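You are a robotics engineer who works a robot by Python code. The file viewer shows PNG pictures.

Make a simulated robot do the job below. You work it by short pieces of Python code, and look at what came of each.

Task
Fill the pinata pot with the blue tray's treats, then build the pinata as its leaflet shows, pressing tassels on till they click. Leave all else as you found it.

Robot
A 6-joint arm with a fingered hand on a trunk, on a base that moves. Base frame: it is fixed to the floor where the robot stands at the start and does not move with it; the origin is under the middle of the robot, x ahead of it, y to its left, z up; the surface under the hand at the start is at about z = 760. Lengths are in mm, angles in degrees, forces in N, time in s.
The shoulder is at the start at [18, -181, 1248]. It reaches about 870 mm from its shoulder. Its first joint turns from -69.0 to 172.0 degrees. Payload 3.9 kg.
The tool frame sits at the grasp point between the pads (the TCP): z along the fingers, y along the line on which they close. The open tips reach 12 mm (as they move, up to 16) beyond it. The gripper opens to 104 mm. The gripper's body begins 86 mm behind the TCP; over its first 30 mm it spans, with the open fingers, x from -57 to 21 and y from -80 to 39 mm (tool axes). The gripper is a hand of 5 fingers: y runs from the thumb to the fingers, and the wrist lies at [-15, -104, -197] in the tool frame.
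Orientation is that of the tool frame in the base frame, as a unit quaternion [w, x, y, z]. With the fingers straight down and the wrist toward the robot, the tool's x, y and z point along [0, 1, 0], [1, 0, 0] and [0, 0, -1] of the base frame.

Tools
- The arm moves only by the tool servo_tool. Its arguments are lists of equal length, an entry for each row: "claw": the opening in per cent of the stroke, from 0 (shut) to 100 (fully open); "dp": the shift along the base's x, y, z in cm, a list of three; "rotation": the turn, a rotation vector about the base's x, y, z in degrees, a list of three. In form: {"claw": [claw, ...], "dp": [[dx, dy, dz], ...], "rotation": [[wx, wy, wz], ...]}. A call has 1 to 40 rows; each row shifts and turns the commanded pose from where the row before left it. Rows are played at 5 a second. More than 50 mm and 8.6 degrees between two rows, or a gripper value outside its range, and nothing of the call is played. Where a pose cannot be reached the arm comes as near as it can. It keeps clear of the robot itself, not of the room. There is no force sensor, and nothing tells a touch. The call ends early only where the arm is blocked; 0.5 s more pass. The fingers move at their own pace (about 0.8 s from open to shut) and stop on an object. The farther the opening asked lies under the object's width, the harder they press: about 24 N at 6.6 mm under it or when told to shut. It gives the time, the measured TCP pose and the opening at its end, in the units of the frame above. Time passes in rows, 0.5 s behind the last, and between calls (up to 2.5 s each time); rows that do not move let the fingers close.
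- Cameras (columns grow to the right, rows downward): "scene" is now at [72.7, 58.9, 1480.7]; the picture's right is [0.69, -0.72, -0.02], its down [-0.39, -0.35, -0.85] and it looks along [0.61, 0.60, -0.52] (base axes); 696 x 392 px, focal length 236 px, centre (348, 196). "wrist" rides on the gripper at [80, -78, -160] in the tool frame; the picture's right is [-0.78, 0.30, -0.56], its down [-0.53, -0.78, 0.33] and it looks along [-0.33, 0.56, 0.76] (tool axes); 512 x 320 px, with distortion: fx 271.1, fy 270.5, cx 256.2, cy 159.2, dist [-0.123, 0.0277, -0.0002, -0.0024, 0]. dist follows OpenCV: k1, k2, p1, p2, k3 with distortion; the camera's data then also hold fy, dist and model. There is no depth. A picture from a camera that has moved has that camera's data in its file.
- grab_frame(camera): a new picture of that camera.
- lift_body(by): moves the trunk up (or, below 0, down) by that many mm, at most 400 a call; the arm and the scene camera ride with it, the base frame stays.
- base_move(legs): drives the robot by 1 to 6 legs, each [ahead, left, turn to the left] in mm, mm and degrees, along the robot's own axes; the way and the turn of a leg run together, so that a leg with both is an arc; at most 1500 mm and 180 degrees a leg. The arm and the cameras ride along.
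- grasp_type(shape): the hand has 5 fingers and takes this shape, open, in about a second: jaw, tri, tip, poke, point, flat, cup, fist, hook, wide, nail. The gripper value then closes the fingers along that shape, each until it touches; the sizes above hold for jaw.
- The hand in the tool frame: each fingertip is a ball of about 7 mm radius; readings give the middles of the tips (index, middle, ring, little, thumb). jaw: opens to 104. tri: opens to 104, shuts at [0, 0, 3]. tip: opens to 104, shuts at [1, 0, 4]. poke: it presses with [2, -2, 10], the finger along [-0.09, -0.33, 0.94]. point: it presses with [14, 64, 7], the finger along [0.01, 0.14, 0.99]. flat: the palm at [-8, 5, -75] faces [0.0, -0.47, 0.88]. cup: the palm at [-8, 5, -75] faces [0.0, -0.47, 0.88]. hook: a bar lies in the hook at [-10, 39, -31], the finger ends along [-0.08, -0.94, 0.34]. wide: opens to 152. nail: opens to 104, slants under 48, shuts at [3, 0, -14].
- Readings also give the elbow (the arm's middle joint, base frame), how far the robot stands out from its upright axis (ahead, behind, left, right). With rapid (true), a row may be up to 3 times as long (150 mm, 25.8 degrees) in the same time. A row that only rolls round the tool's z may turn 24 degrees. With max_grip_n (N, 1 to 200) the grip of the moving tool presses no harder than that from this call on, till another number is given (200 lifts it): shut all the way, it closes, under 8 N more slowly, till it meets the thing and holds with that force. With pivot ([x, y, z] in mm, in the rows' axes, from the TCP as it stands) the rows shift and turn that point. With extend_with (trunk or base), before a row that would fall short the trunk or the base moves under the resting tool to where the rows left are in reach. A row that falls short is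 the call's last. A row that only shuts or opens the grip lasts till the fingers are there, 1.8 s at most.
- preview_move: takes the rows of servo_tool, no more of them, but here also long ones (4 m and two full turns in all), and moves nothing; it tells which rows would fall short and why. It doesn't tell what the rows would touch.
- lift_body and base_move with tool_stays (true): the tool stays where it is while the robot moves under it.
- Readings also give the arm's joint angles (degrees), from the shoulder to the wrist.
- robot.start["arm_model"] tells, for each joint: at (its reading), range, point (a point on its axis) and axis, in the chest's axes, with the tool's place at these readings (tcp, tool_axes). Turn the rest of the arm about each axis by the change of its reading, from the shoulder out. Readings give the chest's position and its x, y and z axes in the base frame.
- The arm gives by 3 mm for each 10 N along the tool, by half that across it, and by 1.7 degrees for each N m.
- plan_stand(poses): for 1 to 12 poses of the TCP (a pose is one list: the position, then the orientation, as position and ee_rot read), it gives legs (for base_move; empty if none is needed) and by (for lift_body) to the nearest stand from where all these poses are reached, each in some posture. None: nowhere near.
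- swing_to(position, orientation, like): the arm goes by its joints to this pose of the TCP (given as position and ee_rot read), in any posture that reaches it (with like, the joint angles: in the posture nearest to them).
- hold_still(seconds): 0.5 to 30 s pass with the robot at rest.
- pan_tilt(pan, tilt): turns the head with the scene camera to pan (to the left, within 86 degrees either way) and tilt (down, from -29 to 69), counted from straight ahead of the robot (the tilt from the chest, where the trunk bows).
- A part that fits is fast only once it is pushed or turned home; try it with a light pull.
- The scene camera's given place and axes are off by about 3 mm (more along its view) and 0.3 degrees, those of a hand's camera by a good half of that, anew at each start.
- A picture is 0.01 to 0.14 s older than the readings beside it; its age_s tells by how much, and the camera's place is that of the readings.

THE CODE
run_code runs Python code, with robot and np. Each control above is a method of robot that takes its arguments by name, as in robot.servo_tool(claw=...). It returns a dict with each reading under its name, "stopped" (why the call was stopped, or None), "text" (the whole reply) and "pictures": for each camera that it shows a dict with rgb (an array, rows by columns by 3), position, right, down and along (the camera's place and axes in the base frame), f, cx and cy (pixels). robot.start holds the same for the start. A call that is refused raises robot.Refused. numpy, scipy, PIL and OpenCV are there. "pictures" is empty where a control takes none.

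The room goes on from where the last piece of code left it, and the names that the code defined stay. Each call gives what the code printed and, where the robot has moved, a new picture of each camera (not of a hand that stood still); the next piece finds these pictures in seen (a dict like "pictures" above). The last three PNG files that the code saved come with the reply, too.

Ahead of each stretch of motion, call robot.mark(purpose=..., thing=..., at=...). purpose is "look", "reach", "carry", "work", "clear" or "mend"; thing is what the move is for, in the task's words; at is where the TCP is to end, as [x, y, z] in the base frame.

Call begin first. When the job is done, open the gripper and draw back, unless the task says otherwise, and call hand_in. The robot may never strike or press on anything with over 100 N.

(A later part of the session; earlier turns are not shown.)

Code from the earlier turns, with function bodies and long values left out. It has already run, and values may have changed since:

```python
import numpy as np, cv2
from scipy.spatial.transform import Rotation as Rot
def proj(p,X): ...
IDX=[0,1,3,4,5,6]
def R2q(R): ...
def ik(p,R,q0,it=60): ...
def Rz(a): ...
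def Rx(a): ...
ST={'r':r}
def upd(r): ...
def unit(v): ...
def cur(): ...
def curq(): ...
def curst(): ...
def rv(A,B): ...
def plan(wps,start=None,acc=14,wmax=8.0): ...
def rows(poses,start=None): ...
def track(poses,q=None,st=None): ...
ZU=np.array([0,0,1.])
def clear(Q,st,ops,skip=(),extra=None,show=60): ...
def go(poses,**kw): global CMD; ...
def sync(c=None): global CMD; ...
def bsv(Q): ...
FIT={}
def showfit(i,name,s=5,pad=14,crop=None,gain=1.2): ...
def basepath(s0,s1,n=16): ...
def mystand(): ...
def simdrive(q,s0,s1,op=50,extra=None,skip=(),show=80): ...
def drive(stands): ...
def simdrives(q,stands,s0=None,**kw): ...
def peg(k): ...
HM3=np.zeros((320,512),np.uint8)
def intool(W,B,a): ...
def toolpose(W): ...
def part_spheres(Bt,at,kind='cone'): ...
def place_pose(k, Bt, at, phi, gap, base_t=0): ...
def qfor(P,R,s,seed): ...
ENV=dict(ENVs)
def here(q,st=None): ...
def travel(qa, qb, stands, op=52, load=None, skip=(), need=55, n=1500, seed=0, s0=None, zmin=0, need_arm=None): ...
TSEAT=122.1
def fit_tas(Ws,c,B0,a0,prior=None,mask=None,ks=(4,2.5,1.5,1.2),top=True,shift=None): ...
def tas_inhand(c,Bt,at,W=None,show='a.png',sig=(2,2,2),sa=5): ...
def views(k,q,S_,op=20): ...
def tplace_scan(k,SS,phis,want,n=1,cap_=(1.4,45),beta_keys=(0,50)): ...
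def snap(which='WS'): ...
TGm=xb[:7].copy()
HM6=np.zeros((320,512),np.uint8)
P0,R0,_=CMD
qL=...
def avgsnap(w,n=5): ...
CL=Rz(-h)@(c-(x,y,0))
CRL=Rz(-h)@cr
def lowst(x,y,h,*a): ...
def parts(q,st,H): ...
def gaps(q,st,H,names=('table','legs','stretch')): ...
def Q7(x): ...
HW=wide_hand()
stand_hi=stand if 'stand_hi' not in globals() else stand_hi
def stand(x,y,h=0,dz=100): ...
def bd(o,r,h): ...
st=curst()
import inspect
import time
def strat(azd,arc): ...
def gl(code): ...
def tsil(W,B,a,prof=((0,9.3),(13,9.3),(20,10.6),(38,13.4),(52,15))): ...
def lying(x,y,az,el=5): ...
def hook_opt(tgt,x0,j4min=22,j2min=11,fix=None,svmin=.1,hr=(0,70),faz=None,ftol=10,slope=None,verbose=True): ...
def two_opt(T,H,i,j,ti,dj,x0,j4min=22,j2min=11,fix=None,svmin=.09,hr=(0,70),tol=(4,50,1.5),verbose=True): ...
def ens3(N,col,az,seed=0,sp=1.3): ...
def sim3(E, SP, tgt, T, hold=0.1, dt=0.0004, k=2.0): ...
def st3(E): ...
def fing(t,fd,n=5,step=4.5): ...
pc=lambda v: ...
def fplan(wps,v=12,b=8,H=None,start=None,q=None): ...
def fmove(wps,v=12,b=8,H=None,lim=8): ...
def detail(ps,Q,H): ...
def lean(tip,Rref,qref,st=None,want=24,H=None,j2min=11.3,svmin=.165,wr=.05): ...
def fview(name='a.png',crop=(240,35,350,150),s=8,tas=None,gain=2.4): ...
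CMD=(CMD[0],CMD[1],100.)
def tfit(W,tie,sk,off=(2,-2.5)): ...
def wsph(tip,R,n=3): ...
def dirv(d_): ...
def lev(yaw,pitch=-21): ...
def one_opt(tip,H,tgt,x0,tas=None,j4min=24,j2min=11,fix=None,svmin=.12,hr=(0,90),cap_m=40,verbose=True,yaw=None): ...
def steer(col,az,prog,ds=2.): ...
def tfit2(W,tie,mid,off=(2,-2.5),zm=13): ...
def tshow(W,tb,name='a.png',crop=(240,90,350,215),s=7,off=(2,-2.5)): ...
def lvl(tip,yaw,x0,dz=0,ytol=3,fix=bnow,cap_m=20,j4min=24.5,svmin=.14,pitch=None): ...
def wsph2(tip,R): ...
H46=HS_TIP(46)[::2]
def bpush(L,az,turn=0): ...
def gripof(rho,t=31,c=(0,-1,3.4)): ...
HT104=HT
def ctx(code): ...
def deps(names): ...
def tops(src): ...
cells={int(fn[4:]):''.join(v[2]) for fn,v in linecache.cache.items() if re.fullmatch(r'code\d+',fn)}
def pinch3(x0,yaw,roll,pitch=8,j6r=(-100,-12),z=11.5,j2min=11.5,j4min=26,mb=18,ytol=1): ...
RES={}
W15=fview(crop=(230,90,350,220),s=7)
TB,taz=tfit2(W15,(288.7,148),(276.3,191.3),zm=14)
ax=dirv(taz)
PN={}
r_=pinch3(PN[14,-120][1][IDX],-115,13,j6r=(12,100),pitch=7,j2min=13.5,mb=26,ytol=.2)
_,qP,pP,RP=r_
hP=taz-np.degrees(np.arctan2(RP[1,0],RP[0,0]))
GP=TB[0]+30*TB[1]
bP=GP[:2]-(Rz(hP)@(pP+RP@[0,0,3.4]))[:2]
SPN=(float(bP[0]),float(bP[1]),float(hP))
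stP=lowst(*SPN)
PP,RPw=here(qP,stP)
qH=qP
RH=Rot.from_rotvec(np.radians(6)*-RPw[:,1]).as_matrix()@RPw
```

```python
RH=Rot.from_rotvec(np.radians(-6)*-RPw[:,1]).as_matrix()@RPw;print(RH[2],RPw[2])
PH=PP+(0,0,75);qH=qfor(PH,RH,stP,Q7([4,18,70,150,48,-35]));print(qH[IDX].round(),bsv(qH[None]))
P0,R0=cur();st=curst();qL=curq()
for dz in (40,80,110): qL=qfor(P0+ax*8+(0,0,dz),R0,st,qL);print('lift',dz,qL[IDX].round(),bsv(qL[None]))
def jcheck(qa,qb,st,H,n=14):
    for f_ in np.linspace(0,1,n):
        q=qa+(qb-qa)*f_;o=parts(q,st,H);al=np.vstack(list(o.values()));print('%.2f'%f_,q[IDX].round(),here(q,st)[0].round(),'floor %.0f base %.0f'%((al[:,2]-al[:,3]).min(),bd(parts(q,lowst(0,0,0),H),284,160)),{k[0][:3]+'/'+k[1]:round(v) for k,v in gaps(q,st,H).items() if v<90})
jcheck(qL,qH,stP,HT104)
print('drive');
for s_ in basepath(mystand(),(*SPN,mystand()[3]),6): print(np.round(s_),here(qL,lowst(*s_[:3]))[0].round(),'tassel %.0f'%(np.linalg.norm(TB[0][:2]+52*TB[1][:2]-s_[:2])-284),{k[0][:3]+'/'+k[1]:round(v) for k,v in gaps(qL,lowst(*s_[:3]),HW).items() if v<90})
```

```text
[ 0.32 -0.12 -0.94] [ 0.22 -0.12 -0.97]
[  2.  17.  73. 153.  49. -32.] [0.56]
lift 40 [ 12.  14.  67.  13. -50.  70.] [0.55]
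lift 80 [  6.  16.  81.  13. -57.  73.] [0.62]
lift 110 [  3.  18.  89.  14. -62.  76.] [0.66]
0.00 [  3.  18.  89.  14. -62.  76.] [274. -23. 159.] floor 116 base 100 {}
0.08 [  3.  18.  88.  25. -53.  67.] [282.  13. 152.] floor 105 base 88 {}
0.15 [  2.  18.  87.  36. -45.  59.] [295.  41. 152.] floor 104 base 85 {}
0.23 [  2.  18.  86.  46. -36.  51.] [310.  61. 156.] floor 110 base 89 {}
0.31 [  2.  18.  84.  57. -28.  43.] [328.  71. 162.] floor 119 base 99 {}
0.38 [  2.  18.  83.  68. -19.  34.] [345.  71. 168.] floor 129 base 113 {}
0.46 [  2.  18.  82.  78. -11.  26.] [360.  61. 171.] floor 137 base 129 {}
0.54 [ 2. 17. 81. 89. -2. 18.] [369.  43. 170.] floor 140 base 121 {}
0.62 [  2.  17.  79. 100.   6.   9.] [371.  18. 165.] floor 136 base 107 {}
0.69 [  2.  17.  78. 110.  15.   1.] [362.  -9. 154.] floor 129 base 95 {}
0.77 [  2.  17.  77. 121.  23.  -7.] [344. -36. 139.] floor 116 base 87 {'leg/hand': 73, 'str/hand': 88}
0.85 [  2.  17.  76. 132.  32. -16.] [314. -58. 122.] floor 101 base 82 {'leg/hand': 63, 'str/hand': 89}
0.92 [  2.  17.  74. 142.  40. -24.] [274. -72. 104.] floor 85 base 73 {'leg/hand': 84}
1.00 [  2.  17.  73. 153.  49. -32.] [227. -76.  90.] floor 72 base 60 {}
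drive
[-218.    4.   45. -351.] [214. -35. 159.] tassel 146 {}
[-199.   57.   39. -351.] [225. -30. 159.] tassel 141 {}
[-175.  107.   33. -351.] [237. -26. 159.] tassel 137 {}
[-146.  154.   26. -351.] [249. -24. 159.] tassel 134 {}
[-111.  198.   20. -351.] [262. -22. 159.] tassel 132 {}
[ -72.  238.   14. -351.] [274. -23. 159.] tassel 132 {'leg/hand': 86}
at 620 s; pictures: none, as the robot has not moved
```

```python
robot.mark(purpose='mend',thing='blue tassel on the floor',at=[float(v) for v in PP])
P0,R0,_=CMD;ps=plan([dict(p=P0+ax*9,v=8,b=3),dict(p=P0+ax*9+(0,0,110),v=35)]);print(robot.preview_move(**rows(ps))['text'].split('\n')[0]);go(ps)
upd(robot.grasp_type(shape='tip'));CMD=(CMD[0],CMD[1],100.)
drive([SPN])
W16,S16=snap();st=curst();print(mystand(),curq()[IDX]);qH=qfor(PH,RH,st,qH);print(qH[IDX].round(),qfor(PP,RPw,st,qP)[IDX].round())
jcheck(curq(),qH,st,HT104,6)
print([s_ for s_ in ('swing_to' in c_ for c_ in cells.values()) if s_].__len__());print([l for c_ in cells.values() for l in c_.split('\n') if 'swing_to' in l][:3])
```

```text
every row is in reach
t 621.3 at [209.9 -33.3 158.1] err [-0.03  0.36 -0.8 ] rot [-0.17 -0.14  0.13] grip 151.7
base [-77.4, 238.0, 14.0] tcp [272.0, -21.0, 159.6] t 624.5 grip 95.2
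(-77.4, 238.0, 14.0, -351.0) [  2.4  18.1  89.9  13.9 -62.   75.7]
[  2.  17.  73. 154.  49. -32.] [ 22.  14.  36. 146.  35. -30.]
0.00 [  2.  18.  90.  14. -62.  76.] [271. -18. 162.] floor 118 base 100 {}
0.20 [  2.  18.  86.  42. -40.  54.] [301.  59. 156.] floor 108 base 87 {}
0.40 [  2.  18.  83.  70. -18.  33.] [346.  74. 170.] floor 132 base 117 {}
0.60 [ 2. 18. 80. 98.  4. 11.] [370.  27. 167.] floor 138 base 111 {}
0.80 [  2.  17.  76. 126.  27. -11.] [333. -44. 133.] floor 110 base 86 {'leg/hand': 67, 'str/hand': 87}
1.00 [  2.  17.  73. 154.  49. -32.] [227. -76.  90.] floor 72 base 63 {}
1
["r=upd(robot.swing_to(position=Pn.tolist(),orientation=R2q(Rn),like=q1.tolist()));print(r['text']);sync()"]
at 625 s; pictures: scene, wrist
```

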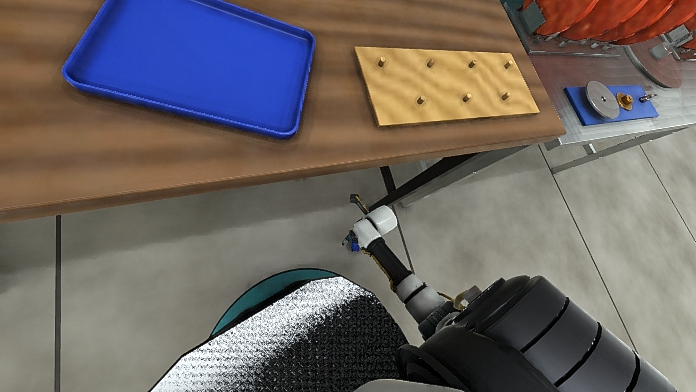

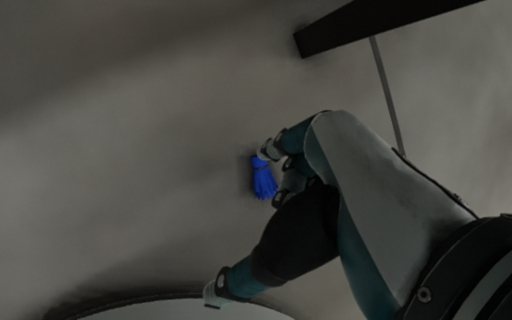

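```python
r=upd(robot.swing_to(position=PH.tolist(),orientation=R2q(RH),like=qH.tolist()));print(r['text'][:300]);sync()
print(curq()[IDX],cur()[0]-PH,mystand(),ST['r']['fingertips'])
W17=avgsnap('W',4);tshow(W16,TB,'a.png',crop=(230,135,300,215),s=9);u,v=proj(W17,GP);tshow(W17,TB,'b.png',crop=(u-55,v-50,u+55,v+50),s=8)
```

```text
time_s: 631.6
position: [226.9, -75.1, 88.8]
ee_rot: [-0.048, 0.98, -0.092, 0.169]
grip_width: 95.2
shape: tip
fingertips: [[1.2, 54.8, 4.2], [-8.7, -3.9, -47.5], [-25.4, -6.7, -55.3], [-36.1, -7.7, -60.9], [-0.1, -60.1, 2.3]]
joint angles: [1.6, 17.2, 0.0, 73.2, 153.5, 48.9, -32.3]
elbow: [3.6, -29
[  1.6  17.2  73.2 153.5  48.9 -32.3] [ 0.15  0.47 -0.99] (-77.5, 238.0, 14.0, -351.0) [[1.2, 54.8, 4.2], [-8.7, -3.9, -47.5], [-25.4, -6.7, -55.3], [-36.1, -7.7, -60.9], [-0.1, -60.1, 2.3]]
at 633 s; pictures: scene, wrist, a.png, b.png
```

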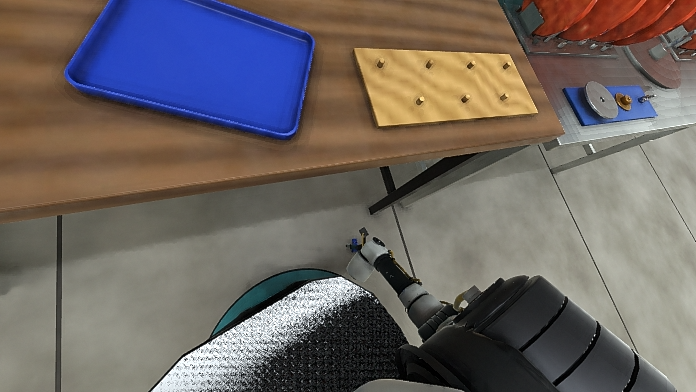

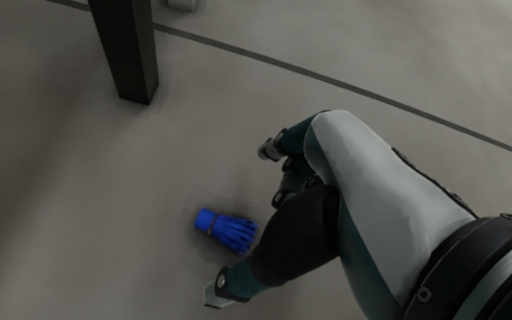

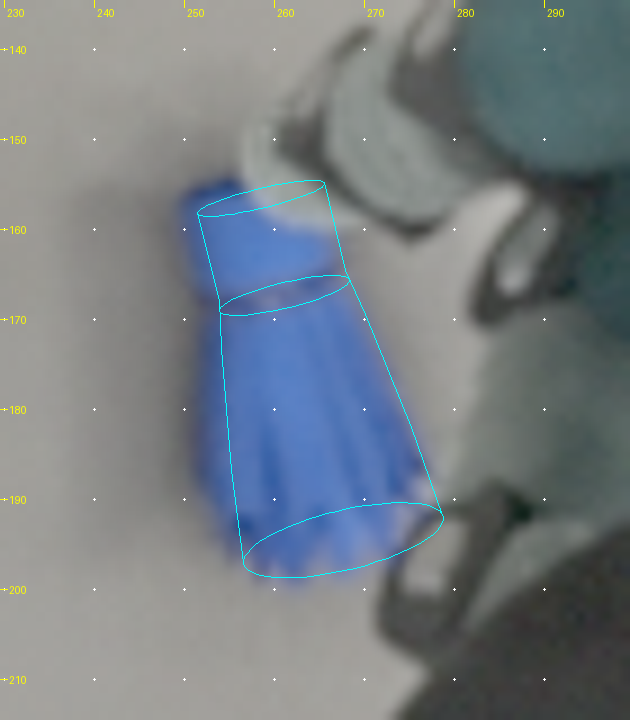

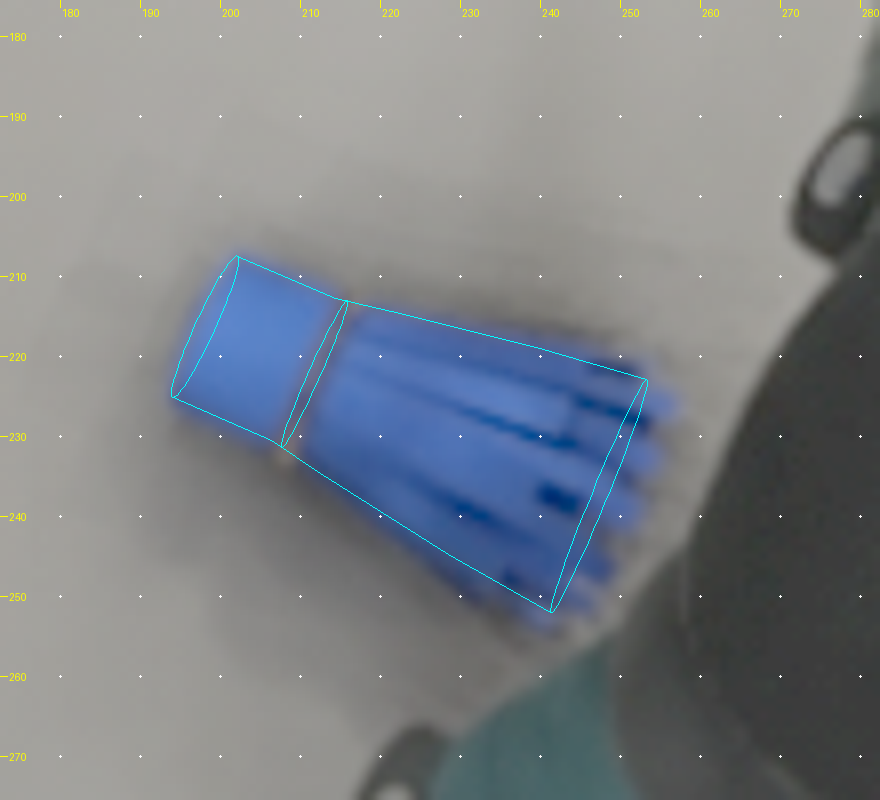

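```python
print(TGm)
def floorprior(B_,a_): return np.r_[(B_[2]-TGm[0])/.3,(np.degrees(np.arcsin(a_[2]))-4.3)/.5]
B,a,sd=fit_tas([W17],'blue',TB[0],TB[1],prior=floorprior,mask=np.ones((320,512),bool) if HM6.dtype==bool and HM6[10,10] else np.zeros_like(HM6),top=False,ks=(6,4,2,1.5));print(B,a,sd,np.degrees(np.arctan2(-a[1],-a[0])),HM6.dtype,HM6[10,10],HM6[250,400])
showfit(0,'a.png',8,crop=(175,185,285,275),gain=1.6)
```

```text
[ 9.73 13.61 16.46 10.62 15.27 50.   12.74]
n/med px [(49, 0.2)]
[257.91 -78.37   9.74] [-0.97  0.21  0.07] [0.14 0.22 0.3  0.59 0.52] -12.378387796095604 uint8 0 1
at 633 s; pictures: a.png
```

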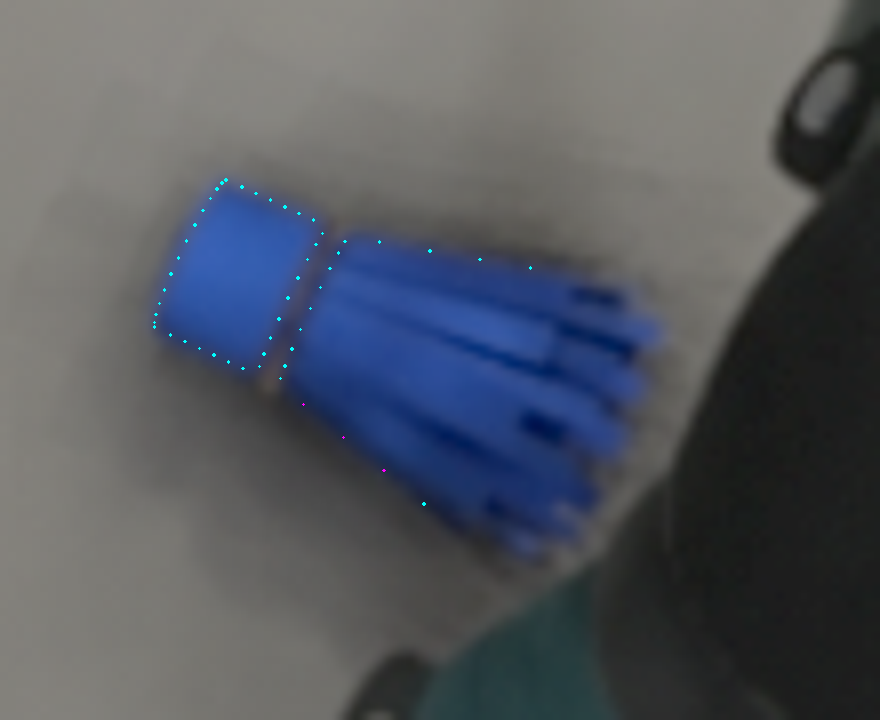

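```python
CG=np.array([0,-1,3.3])
def pinch_pose(B,a,t=30):
    az_=np.degrees(np.arctan2(-a[1],-a[0]));R=Rz(az_-np.degrees(np.arctan2(RP[1,0],RP[0,0])))@RP
    for _ in range(3): R=Rz(-np.degrees(np.arcsin(R[:,1]@a))*np.sign((np.cross(ZU,R[:,1]))@a))@R
    return B+t*a-R@CG,R
Pk,Rk=pinch_pose(B,a);print(Pk,Rk.T@a,Rk[2])
ps=plan([dict(p=Pk+(0,0,18),R=Rk,c=46,v=18)]);full=ps+plan([dict(p=Pk+(0,0,-2),v=8)],start=ps[-1]);Q,E_=track(full);print(Q[[len(ps)-1,-1]][:,IDX].round(),bsv(Q).min(),E_.max(),robot.preview_move(**rows(full))['text'].split('\n')[0])
robot.mark(purpose='mend',thing='blue tassel on the floor',at=[float(v) for v in Pk])
go(ps)
def ffit(B,a,name='a.png',mask=None):
    W=avgsnap('W',4);B,a,sd=fit_tas([W],'blue',B,a,prior=floorprior,mask=HM6 if mask is None else mask,top=False,ks=(5,3,2,1.5));b,c_=intool(W,B,a);g=b+30*c_-CG;e=np.cross(c_,[0,1,0])
    print(B,'az %.1f'%np.degrees(np.arctan2(-a[1],-a[0])),sd.round(2),'off centre: across %.1f, y %.1f, along %.1f'%(-g@e,g[1],g@c_),'at',c_.round(3),ST['r']['fingertips'][0],ST['r']['fingertips'][4]);showfit(0,name,8,crop=(180,150,310,270),gain=1.7);return B,a,W
B,a,W18=ffit(B,a)
```

```text
[227.65 -73.14  15.06] [-0.95 -0.   -0.3 ] [ 0.22 -0.12 -0.97]
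[[ 17.  15.  47. 153.  41. -33.]
 [ 25.  13.  30. 145.  34. -26.]] 0.15385445473245 0.0001747048856322961 every row is in reach
t 636.4 at [227.1 -74.   34.5] err [-0.55 -0.86  1.44] rot [-0.29 -0.2  -0.12] grip 48.3
n/med px [(46, 0.11)]
[257.37 -75.98   9.71] az -11.4 [0.12 0.21 0.3  0.49 0.51] off centre: across 19.1, y -0.6, along -3.2 at [-0.95  0.02 -0.3 ] [-0.1, 28.7, 4.0] [-0.8, -33.1, 3.0]
at 636 s; pictures: scene, wrist, a.png
```

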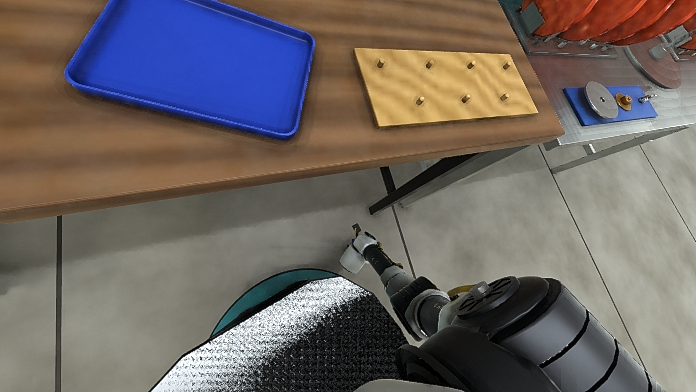

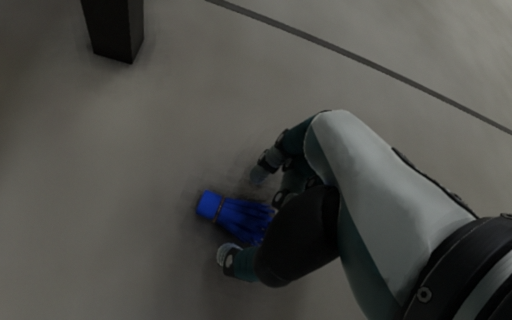

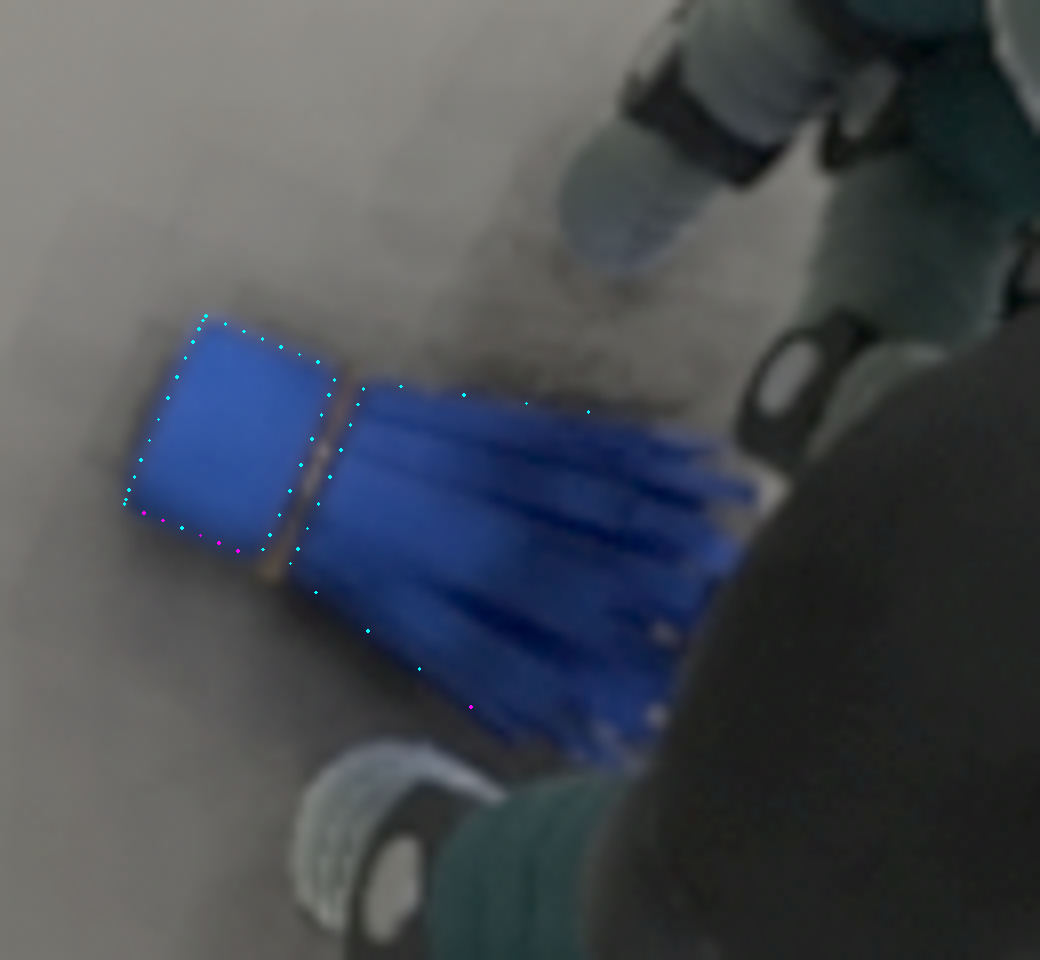

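```python
Pk,Rk=pinch_pose(B,a);e_=np.array([-.4,-.7,.6]);print(Pk)
ps=plan([dict(p=Pk-e_,R=Rk,c=39,v=7)]);print(track(ps)[0][-1][IDX].round(),robot.preview_move(**rows(ps))['text'].split('\n')[0]);go(ps)
B,a,W19=ffit(B,a);P,R=cur();f=np.array(ST['r']['fingertips']);print((P+f[[0,4]]@R.T).round(1),B+30*a,curq()[IDX])
```

```text
[227.02 -71.27  15.05]
[ 23.  13.  33. 146.  35. -28.] every row is in reach
t 637.6 at [227.4 -70.1  15.1] err [-0.02  0.47  0.65] rot [-0.24 -0.12 -0.5 ] grip 37.3
n/med px [(46, 0.14)]
[257.94 -78.14   9.69] az -11.0 [0.12 0.2  0.29 0.47 0.51] off centre: across -0.2, y 0.0, along -2.6 at [-0.95  0.01 -0.3 ] [0.9, 26.2, 3.7] [-0.2, -28.7, 2.9]
[[223.6 -95.5   8.6]
 [234.1 -42.   15.6]] [228.58 -72.45  11.98] [ 21.5  13.2  36.9 146.6  37.  -28.4]
at 638 s; pictures: scene, wrist, a.png
```

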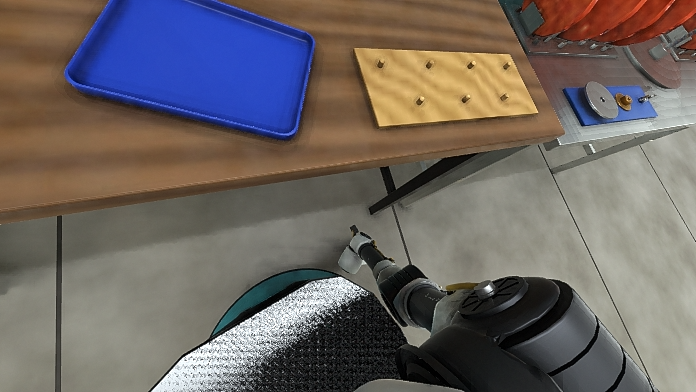

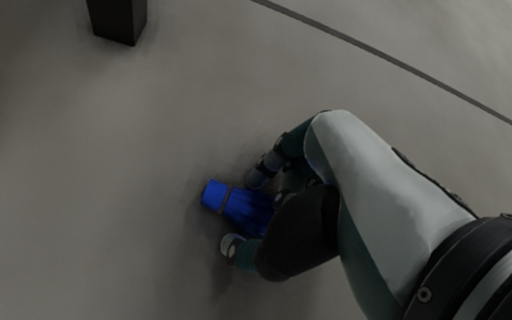

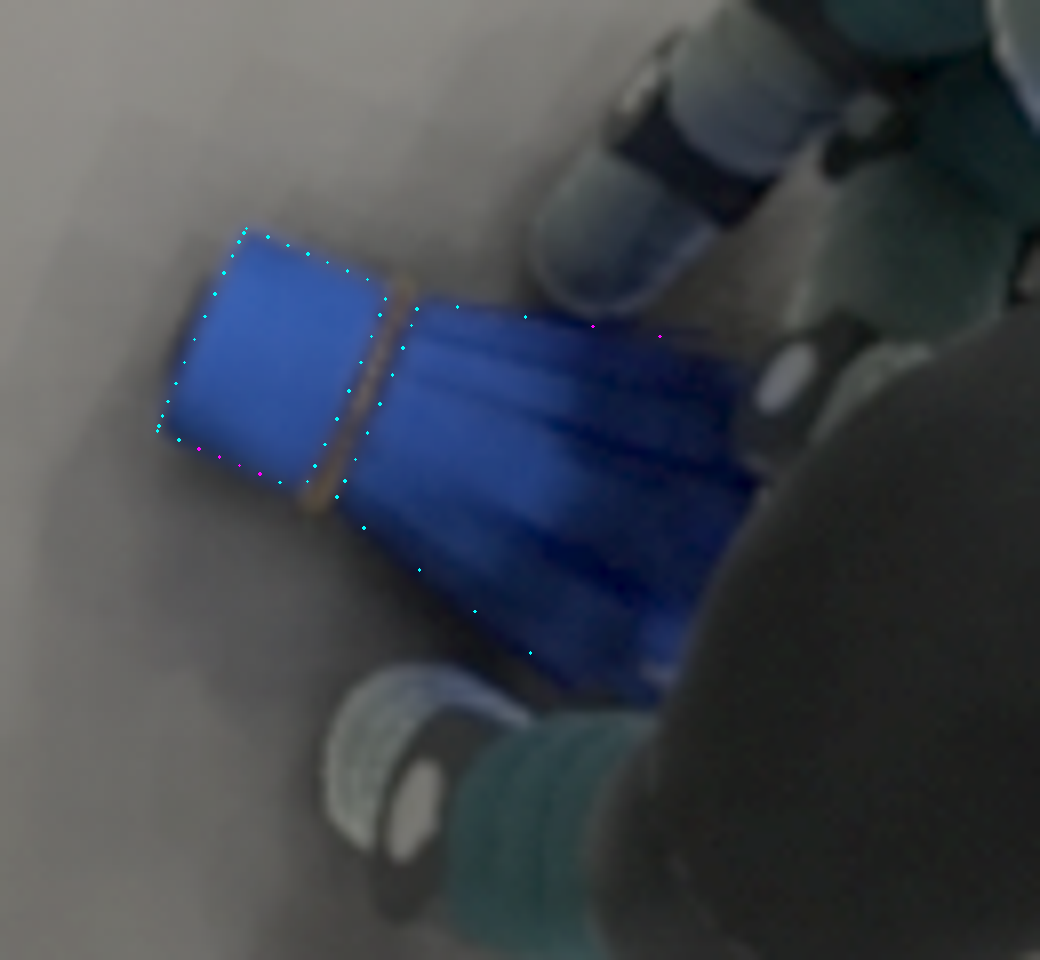

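```python
Ws_=[dict(w_,mask=m_) for w_,m_ in ((W17,np.zeros_like(HM6)),(W18,HM6),(W19,HM6))]
Bq,aq,sd=fit_tas(Ws_+[dict(W16,mask=HM3)],'blue',B,a,prior=lambda B_,a_:np.r_[(B_[2]-TGm[0])/2,(np.degrees(np.arcsin(a_[2]))-5)/4],top=False,ks=(5,3,2,1.5),shift=(1.2,.1));print(Bq,np.degrees(np.arcsin(aq[2])),sd,FIT['S'].round(1),Bq+32.6*aq)
Bq,aq,sd=fit_tas([Ws_[2]],'blue',B,a,prior=lambda B_,a_:np.r_[(B_[2]-TGm[0])/.5,(np.degrees(np.arcsin(a_[2]))-5)/4],top=False,ks=(3,2,1.5));print(Bq,np.degrees(np.arcsin(aq[2])),sd,Bq+32.6*aq)
print(toolpose(W19)[0],cur()[0],CMD[0])
for i in sorted(cells):
    if 'tclose(' in cells[i] and 'def tclose' not in cells[i] and i<320: print(i,cells[i][:300]);print(i+1,cells[i+1][:400]);break
```

```text
n/med px [(49, 0.16), (47, 0.14), (46, 0.16), (34, 0.2)]
[257.69 -77.38   8.89] 4.834270742710243 [0.67 0.7  1.06 0.3  1.02] [[-0.   0.8 -0.1 -0.  -0.  -0. ]
 [-0.3 -1.1 -0.   0.  -0.   0. ]
 [-0.1  0.9 -0.5 -0.  -0.   0. ]
 [ 0.9 -0.1  0.1  0.   0.  -0. ]] [225.89 -70.78  11.64]
n/med px [(46, 0.14)]
[257.72 -78.12   9.63] 5.9260149925174455 [0.24 0.23 0.47 0.49 1.75] [225.95 -71.64  13.  ]
[225.05 -73.06  15.1 ] [227.4 -70.1  15.1] [227.42 -70.57  14.45]
250 e=unit(np.array([-.74,0,.67]));Bt=np.array((0,-1,3.3))+1.3*e+(0,-2.8,0)-tg*at
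W=tclose('yellow','purple',g=1);tipview(W,[((0,-1,3.3),(255,0,0))],name='b.png')
251 tlift('yellow');print(Bt,at,Bt+tg*at)
at 638 s; pictures: none, as the robot has not moved
```

```python
Bt,at=intool(W19,B,a)
robot.mark(purpose='carry',thing='blue tassel onto the orange cone',at=[float(v) for v in peg('orange')[0]+154*peg('orange')[1]])
go([(CMD[0],CMD[1],0)],max_grip_n=6);print(ST['r']['fingertips'])
Bt,at=tas_inhand('blue',Bt,at,show=None);showfit(0,'a.png',8,crop=(180,150,310,270),gain=1.8)
```

```text
t 639.1 at [227.1 -70.3  14.8] err [-0.32  0.27  0.35] rot [-0.35  0.   -0.39] grip 17.3
[[0.7, 15.4, 3.6], [-8.5, -3.7, -53.4], [-25.2, -7.4, -60.5], [-36.2, -7.5, -66.5], [0.7, -18.5, 3.5]]
n/med px [(42, 0.17)]
in tool [31.18 -4.05 13.03] [-0.956, 0.044, -0.289] turned 2.0 grasp [ 2.49 -2.73  4.35] sd [0.29 0.37 1.2  0.63 1.6 ] tips t,r (array([32.7, 57.2, 31.3]), array([11. , 45.1,  8.8]))
at 639 s; pictures: scene, wrist, a.png
```

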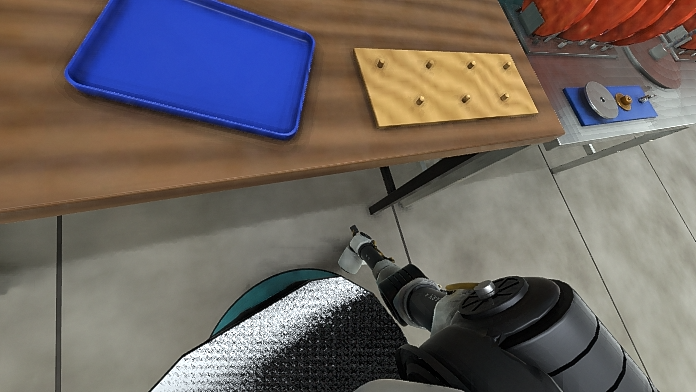

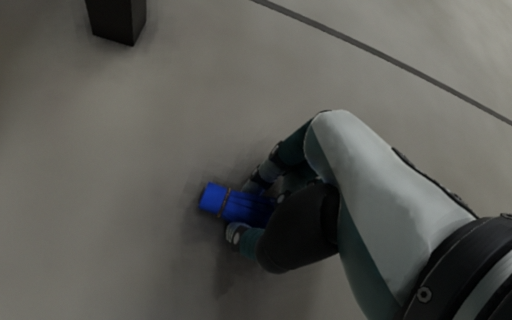

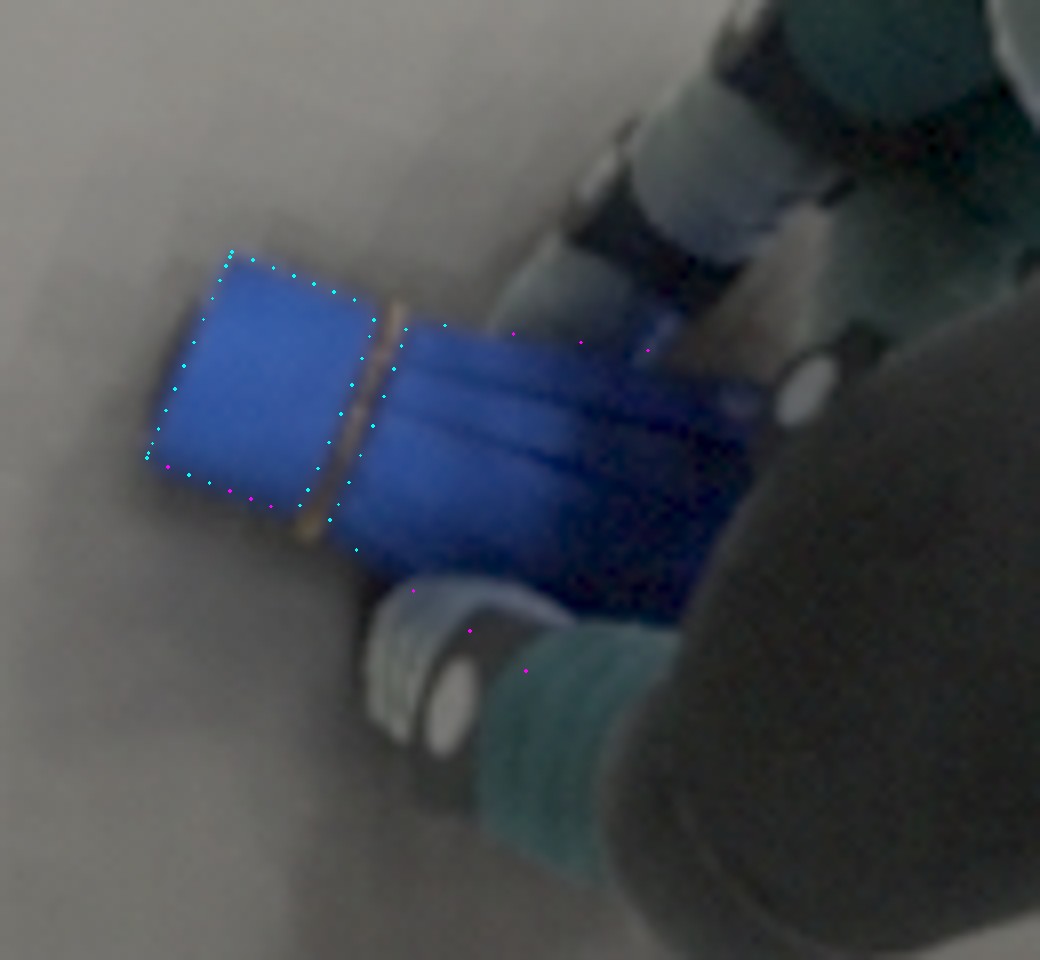

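```python
P,R,_=CMD;go([(P+(0,0,z),R,0) for z in (3,9,17,25,30)]);print(ST['r']['fingertips'])
assert ST['r']['grip_width']>10
Bt,at=tas_inhand('blue',Bt,at,sig=(1.5,1.5,1.5),sa=3,show=None);showfit(0,'a.png',8,crop=(180,150,310,270),gain=1.8);print(curq()[IDX])
```

```text
t 640.7 at [228.1 -70.4  45.5] err [0.68 0.17 1.05] rot [-0.34  0.12 -0.39] grip 17.4
[[0.7, 15.4, 3.6], [-7.6, -2.7, -58.2], [-25.4, -6.0, -65.2], [-36.7, -4.1, -71.1], [0.8, -17.3, 3.1]]
n/med px [(46, 0.08)]
in tool [31.67 -3.34 12.81] [-0.96, 0.018, -0.281] turned 1.6 grasp [ 2.88 -2.8   4.39] sd [0.26 0.3  1.03 0.58 1.42] tips t,r (array([32.6, 57.6, 32.1]), array([11.2, 50.1,  7.6]))
[ 12.1  15.1  55.5 154.6  45.6 -35.2]
at 641 s; pictures: scene, wrist, a.png
```

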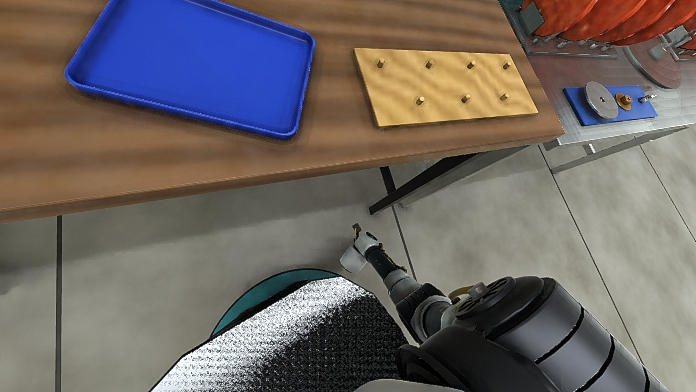

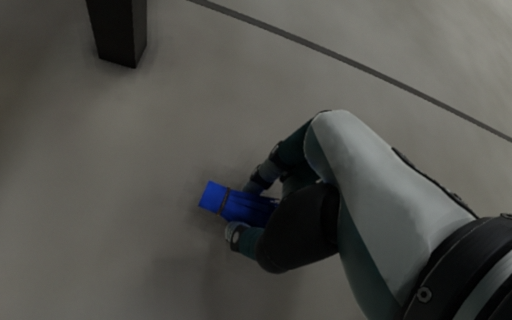

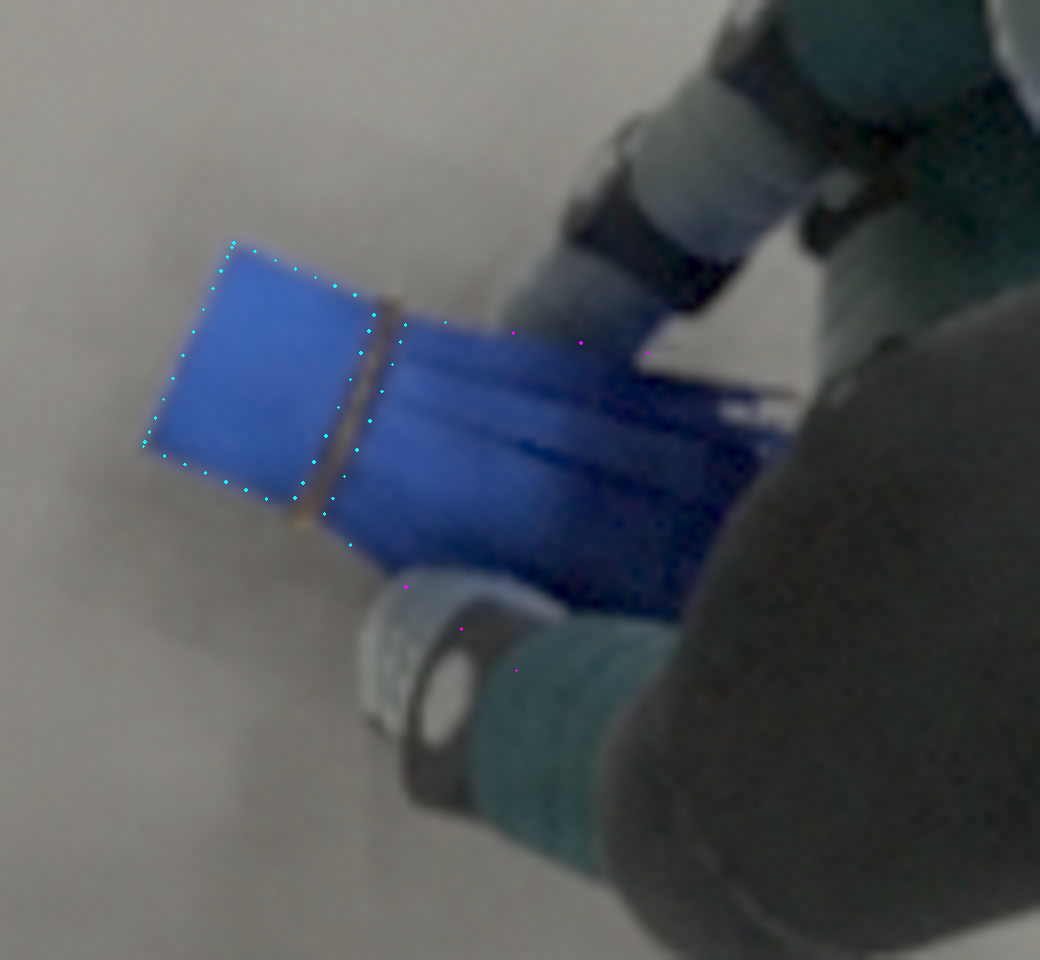

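```python
SS2=[(x_,y_,h_,0) for x_ in (-300,-225,-150,-75,0,60) for y_ in range(700,1451,50) for h_ in range(-20,101,10)];t0=time.time()
tplace_scan('orange',SS2,range(-110,21,10),(-150,950,45),n=2);print(time.time()-t0);print(list(ENV))
```

```text
-90 (0.9, 1.51, 48, 'green_table', (-225, 1400, 50, 0), [-25, 58, 67, -47, -50, -10]) free [6, 24] between 42 scene-axis 59 dist 938
-90 (0.89, 1.69, 46, 'green_table', (-150, 1450, 40, 0), [-28, 57, 78, -52, -51, -12]) free [3, 20] between 43 scene-axis 55 dist 896
-80 (0.99, 1.62, 50, 'green_table', (-150, 950, 50, 0), [28, 4, 58, -73, -60, -59]) free [19, 45] between 47 scene-axis 85 dist 816
-80 (0.98, 1.85, 51, 'green_table', (-150, 1000, 50, 0), [21, 8, 69, -67, -60, -62]) free [18, 43] between 46 scene-axis 81 dist 812
-70 (0.72, 1.6, 32, 'c_green', (-150, 950, 50, 0), [27, 4, 68, -58, -62, -75]) free [20, 45] between 37 scene-axis 85 dist 816
-70 (0.71, 1.86, 32, 'c_green', (-150, 1000, 50, 0), [20, 9, 78, -52, -63, -78]) free [18, 43] between 36 scene-axis 81 dist 812
-60 (0.54, 0.95, 24, 'c_green', (-150, 950, 40, 0), [33, -6, 65, -51, -60, -90]) free [20, 45] between 28 scene-axis 85 dist 816
-60 (0.54, 1.64, 24, 'c_green', (-150, 950, 50, 0), [27, 5, 76, -43, -67, -88]) free [20, 44] between 27 scene-axis 85 dist 816
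-50 (0.78, 1.76, 35, 'c_green', (-150, 950, 50, 0), [28, 7, 82, -29, -75, -99]) free [19, 37] between 17 scene-axis 85 dist 816
-50 (0.77, 2.1, 35, 'c_green', (-150, 1000, 50, 0), [22, 14, 90, -23, -77, -99]) free [16, 34] between 16 scene-axis 81 dist 812
-40 (0.99, 1.94, 46, 'c_green', (-150, 950, 50, 0), [30, 11, 85, -16, -83, -105]) free [10, 3] between 7 scene-axis 85 dist 816
-40 (0.98, 1.64, 53, 'c_green', (-150, 900, 50, 0), [37, 5, 75, -22, -80, -104]) free [9, 9] between 9 scene-axis 88 dist 824
-30 (0.98, 1.64, 57, 'c_green', (-150, 1000, 40, 0), [36, 6, 83, -7, -89, -118]) free [2, -9] between 3 scene-axis 82 dist 811
-30 (0.98, 1.82, 47, 'c_green', (-150, 900, 50, 0), [39, 8, 76, -10, -88, -109]) free [-13, -14] between 1 scene-axis 88 dist 824
-20 (0.99, 1.44, 62, 'c_green', (-150, 950, 40, 0), [45, 4, 72, -2, -93, -120]) free [19, 18] between 12 scene-axis 85 dist 816
-20 (0.97, 1.52, 79, 'c_green', (-225, 950, 50, 0), [49, 21, 60, 9, -87, -119]) free [-3, 3] between 16 scene-axis 85 dist 874
-10 (0.92, 1.35, 80, 'c_green', (-225, 950, 60, 0), [42, 39, 66, 32, -95, -116]) free [-17, -24] between 26 scene-axis 85 dist 877
-10 (0.91, 1.31, 86, 'c_green', (-225, 1000, 50, 0), [49, 29, 61, 24, -95, -124]) free [-24, -28] between 27 scene-axis 82 dist 870
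0 (0.7, 1.07, 94, 'c_pink', (-225, 950, 70, 0), [28, 60, 67, 61, -93, -113]) free [19, 21] between 37 scene-axis 84 dist 883
0 (0.62, 1.01, 92, 'c_pink', (-150, 800, 80, 0), [23, 59, 78, 59, -93, -94]) free [31, 27] between 31 scene-axis 92 dist 855
10 (0.52, 0.8, 78, 'c_pink', (-150, 950, 70, 0), [9, 74, 84, 87, -87, -103]) free [16, 39] between 44 scene-axis 83 dist 824
8.882452726364136
['table', 'wall', 'leaflet', 'pot', 'pegs', 'green_table', 'c_orange', 'c_blue', 'c_yellow', 'c_red', 'c_purple', 'c_green', 'c_pink', 'grey', 'legs', 'stretch', 'floor']
at 641 s; pictures: none, as the robot has not moved
```

```python
phi=-80
for S_ in [(-150,1000,50,0),(-170,1010,53,0),(-170,1030,53,0),(-150,1030,53,0),(-190,1000,55,0)]:
    Pp,Rp=place_pose('orange',Bt,at,phi,0,TSEAT);q=qfor(Pp,Rp,S_,Q7([21,8,69,-67,-60,-62]));P2,R2=place_pose('orange',Bt,at,phi,50,TSEAT);q2=qfor(P2,R2,S_,q)
    print(S_,q[IDX].round(),q2[IDX].round(),bsv(np.array([q,q2])).round(2),clear([q,q2],stand(*S_),20,show=70),views('orange',qfor(*place_pose('orange',Bt,at,phi,14,TSEAT),S_,q),S_))
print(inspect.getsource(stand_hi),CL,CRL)
s0=mystand();st=curst();P0,R0,_=CMD
for lean_,dp in ((10,(-30,0,110)),(16,(-30,0,110)),(10,(0,0,130)),(20,(-40,-20,130))):
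    R1=Rot.from_rotvec(np.radians(lean_)*R0[:,1]).as_matrix()@R0;P1=P0+dp
    try: q=qfor(P1,R1,st,curq())
    except AssertionError: print(lean_,dp,'no');continue
    o=[q[IDX].round().tolist()];hi=stand(*s0[:3],0);cl=[]
    for f_ in np.linspace(0,1,6)[1:]:
        s_=(st[0]*(1-f_)+hi[0]*f_,Rot.from_rotvec(rv(st[1],hi[1])*f_).as_matrix()@st[1]);q,n_=ik(s_[1].T@(P1+(0,0,351*f_)-s_[0]),s_[1].T@R1,q);o.append(q[IDX].round().tolist()+([] if n_<3e-3 else ['!']));cl.append(min([v[0] for v in clear([q],s_,20,show=999).values()]))
    print(lean_,dp,o[0],o[3],o[-1],cl)
```

```text
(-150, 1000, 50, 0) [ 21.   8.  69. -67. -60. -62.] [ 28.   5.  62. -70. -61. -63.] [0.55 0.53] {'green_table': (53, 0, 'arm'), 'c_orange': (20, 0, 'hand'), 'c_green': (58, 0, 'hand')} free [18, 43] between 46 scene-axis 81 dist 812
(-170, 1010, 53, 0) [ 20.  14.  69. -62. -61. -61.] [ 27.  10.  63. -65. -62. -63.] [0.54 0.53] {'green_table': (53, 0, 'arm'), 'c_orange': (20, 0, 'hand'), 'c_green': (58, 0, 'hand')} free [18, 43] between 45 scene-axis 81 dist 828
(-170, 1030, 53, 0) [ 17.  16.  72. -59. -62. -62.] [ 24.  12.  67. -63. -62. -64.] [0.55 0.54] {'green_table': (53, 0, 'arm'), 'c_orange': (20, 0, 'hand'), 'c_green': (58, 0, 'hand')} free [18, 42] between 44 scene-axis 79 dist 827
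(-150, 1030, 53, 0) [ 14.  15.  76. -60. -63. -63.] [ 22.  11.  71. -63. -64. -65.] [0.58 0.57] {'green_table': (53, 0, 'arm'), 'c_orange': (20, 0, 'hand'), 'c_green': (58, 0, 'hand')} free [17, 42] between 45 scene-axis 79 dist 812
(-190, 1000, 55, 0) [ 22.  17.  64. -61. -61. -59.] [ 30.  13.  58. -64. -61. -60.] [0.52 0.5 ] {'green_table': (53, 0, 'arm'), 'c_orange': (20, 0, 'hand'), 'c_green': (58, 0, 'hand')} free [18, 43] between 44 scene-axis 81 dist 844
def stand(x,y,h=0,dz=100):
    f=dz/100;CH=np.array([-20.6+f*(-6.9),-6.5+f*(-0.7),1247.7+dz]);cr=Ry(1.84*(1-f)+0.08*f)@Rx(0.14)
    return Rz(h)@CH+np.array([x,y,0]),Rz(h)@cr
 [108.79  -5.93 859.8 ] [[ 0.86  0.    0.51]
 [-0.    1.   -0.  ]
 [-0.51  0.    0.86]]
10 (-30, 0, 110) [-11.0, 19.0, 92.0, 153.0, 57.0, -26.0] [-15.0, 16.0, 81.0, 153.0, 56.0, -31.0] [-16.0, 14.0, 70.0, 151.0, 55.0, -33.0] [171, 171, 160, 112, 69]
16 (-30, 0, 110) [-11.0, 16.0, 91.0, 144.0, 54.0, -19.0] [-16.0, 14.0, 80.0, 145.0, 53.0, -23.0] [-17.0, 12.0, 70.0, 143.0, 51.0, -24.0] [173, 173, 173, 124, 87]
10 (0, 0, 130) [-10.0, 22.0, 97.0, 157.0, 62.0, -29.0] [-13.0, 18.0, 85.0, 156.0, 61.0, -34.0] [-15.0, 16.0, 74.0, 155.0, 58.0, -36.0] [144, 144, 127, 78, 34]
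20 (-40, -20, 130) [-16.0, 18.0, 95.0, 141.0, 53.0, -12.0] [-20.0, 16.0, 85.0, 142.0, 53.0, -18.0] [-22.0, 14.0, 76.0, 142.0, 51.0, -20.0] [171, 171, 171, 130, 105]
at 641 s; pictures: none, as the robot has not moved
```

```python
S1=(-170,1015,53,0);LD=part_spheres(Bt,at,'tassel')
Pp,Rp=place_pose('orange',Bt,at,phi,30,TSEAT);qp=qfor(Pp,Rp,S1,Q7([24,12,66,-63,-61,-62]));print(qp[IDX].round())
qlo=Q7([-17,13,70,146,52,-27])
for M in [(-260,620,62,0),(-300,700,65,0),(-260,750,75,0),(-330,750,60,0)]:
    qh=travel(qp,qp,[S1],op=20,load=LD,need=65,s0=M);st=stand(*M);Qs=[qlo+(qh-qlo)*f_ for f_ in np.linspace(0,1,25)]
    print(M,clear(Qs,st,20,extra=LD,show=200),'path',[here(q,st)[0].round().astype(int).tolist() for q in Qs[::4]])
    simdrive(qlo,(*mystand()[:3],0),M,op=20,extra=LD,show=150)
```

```text
[ 24.  12.  67. -63. -62. -63.]
travel [ 40.   8.  65. -62. -80. -64.] cost 350 clear 65 sv 0.61 here [ 427.  868. 1051.] there [ 548. 1152. 1051.]
(-260, 620, 62, 0) {'table': (-24, 17, 'load'), 'pot': (15, 21, 'load'), 'pegs': (-9, 21, 'hand'), 'green_table': (163, 17, 'hand'), 'c_orange': (78, 21, 'load'), 'c_blue': (159, 21, 'load'), 'c_yellow': (177, 22, 'load'), 'c_red': (126, 22, 'load'), 'c_purple': (44, 21, 'load'), 'c_green': (-29, 21, 'hand'), 'c_pink': (61, 22, 'load'), 'legs': (29, 16, 'hand')} path [[154, 619, 505], [239, 786, 577], [256, 915, 644], [273, 978, 682], [337, 978, 735], [415, 933, 860], [427, 868, 1051]]
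drive {'table': (49, 'hand')} maxx -78 legs 601 tcp end [153.6  619.42 505.21]
travel [ 39.  11.  65. -54. -62. -66.] cost 362 clear 67 sv 0.53 here [ 412. 1033. 1048.] there [ 596. 1193. 1048.]
(-300, 700, 65, 0) {'table': (-2, 16, 'hand'), 'pot': (136, 22, 'load'), 'pegs': (109, 22, 'load'), 'green_table': (47, 18, 'hand'), 'c_orange': (124, 22, 'load'), 'c_purple': (170, 15, 'arm'), 'c_green': (16, 21, 'hand'), 'c_pink': (168, 24, 'load'), 'legs': (43, 17, 'load')} path [[113, 721, 505], [199, 879, 577], [224, 1007, 652], [243, 1083, 705], [298, 1107, 764], [375, 1087, 875], [412, 1033, 1048]]
drive {'table': (49, 'hand')} maxx -78 legs 601 tcp end [113.06 721.07 505.21]
travel [ 30.   9.  62. -66. -62. -62.] cost 118 clear 65 sv 0.53 here [ 358. 1163.  966.] there [ 558. 1166.  966.]
(-260, 750, 75, 0) {'table': (65, 19, 'hand'), 'green_table': (-12, 20, 'hand'), 'c_orange': (186, 24, 'load'), 'c_green': (112, 24, 'load'), 'legs': (33, 19, 'load')} path [[143, 842, 505], [195, 992, 566], [191, 1107, 619], [194, 1168, 648], [244, 1189, 689], [322, 1184, 792], [358, 1163, 966]]
drive {'table': (19, 'hand')} maxx -68 legs 601 tcp end [143.13 842.47 505.21]
travel [ 42.   6.  58. -64. -66. -63.] cost 356 clear 66 sv 0.52 here [ 380. 1044. 1040.] there [ 570. 1220. 1040.]
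(-330, 750, 60, 0) {'table': (-5, 18, 'load'), 'pot': (149, 22, 'load'), 'pegs': (115, 22, 'load'), 'green_table': (47, 19, 'hand'), 'c_orange': (149, 22, 'load'), 'c_green': (23, 22, 'hand'), 'c_pink': (196, 23, 'load'), 'legs': (36, 18, 'load')} path [[83, 735, 505], [176, 888, 571], [205, 1017, 637], [225, 1092, 681], [280, 1110, 735], [354, 1087, 852], [380, 1044, 1040]]
drive {'table': (60, 'hand')} maxx -78 legs 601 tcp end [ 83.32 734.98 505.21]
at 641 s; pictures: none, as the robot has not moved
```

```python
for legs_ in [[(-280,300,35,0),(-330,480,80,0)],[(-290,290,35,0),(-350,450,72,0)],[(-260,300,35,0),(-280,440,88,0)]]:
    M=legs_[-1];qh=travel(qp,qp,[S1],op=20,load=LD,need=65,s0=M);st=stand(*M);Qs=[qlo+(qh-qlo)*f_ for f_ in np.linspace(0,1,25)]
    Pl=np.array([here(q,st)[0] for q in Qs]);d=Pl-Pl[0];u_=unit(Pl[-1]-Pl[0]);print(M,clear(Qs,st,20,extra=LD,show=250),'bulge %.0f'%np.linalg.norm(d-np.outer(d@u_,u_),axis=1).max(),'path',Pl[::6].round().astype(int).tolist())
    simdrives(qlo,legs_,s0=(*mystand()[:3],0),op=20,extra=LD,show=150)
```

```text
travel [ 35.   7.  66. -70. -66. -67.] cost 304 clear 68 sv 0.57 here [ 237.  961. 1051.] there [ 554. 1186. 1051.]
(-330, 480, 80, 0) {'table': (104, 19, 'load'), 'pot': (213, 22, 'load'), 'pegs': (179, 22, 'load'), 'green_table': (204, 20, 'hand'), 'c_purple': (184, 23, 'load'), 'c_green': (62, 22, 'load'), 'legs': (156, 19, 'load')} bulge 223 path [[64, 607, 505], [94, 847, 610], [81, 971, 681], [173, 1004, 789], [237, 961, 1051]]
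drive {'table': (80, 'hand')} maxx -78 legs 601 tcp end [ 88.25 111.71 505.21]
drive {} maxx -278 legs 794 tcp end [ 63.53 607.26 505.21]
travel [ 28.  16.  83. -55. -73. -81.] cost 351 clear 65 sv 0.65 here [ 313.  769. 1081.] there [ 561. 1101. 1081.]
(-350, 450, 72, 0) {'table': (62, 18, 'load'), 'pot': (134, 21, 'load'), 'pegs': (98, 21, 'load'), 'c_orange': (232, 20, 'load'), 'c_red': (185, 21, 'load'), 'c_purple': (24, 22, 'load'), 'c_green': (116, 20, 'hand'), 'c_pink': (184, 21, 'load'), 'legs': (190, 17, 'hand')} bulge 243 path [[57, 521, 505], [127, 758, 629], [140, 871, 717], [249, 870, 833], [313, 769, 1081]]
drive {'table': (80, 'hand')} maxx -78 legs 601 tcp end [ 78.25 101.71 505.21]
drive {} maxx -290 legs 796 tcp end [ 57.41 521.25 505.21]
travel [ 31.   4.  69. -68. -66. -70.] cost 249 clear 65 sv 0.59 here [ 184.  988. 1011.] there [ 524. 1197. 1011.]
(-280, 440, 88, 0) {'table': (145, 20, 'load'), 'pegs': (231, 23, 'load'), 'green_table': (223, 20, 'load'), 'c_purple': (216, 24, 'load'), 'c_green': (107, 23, 'load'), 'legs': (193, 20, 'load')} bulge 215 path [[92, 621, 505], [78, 854, 605], [36, 970, 670], [112, 1014, 765], [184, 988, 1011]]
drive {'table': (80, 'hand')} maxx -78 legs 601 tcp end [108.25 111.71 505.21]
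drive {} maxx -252 legs 778 tcp end [ 91.99 620.79 505.21]
at 641 s; pictures: none, as the robot has not moved
```

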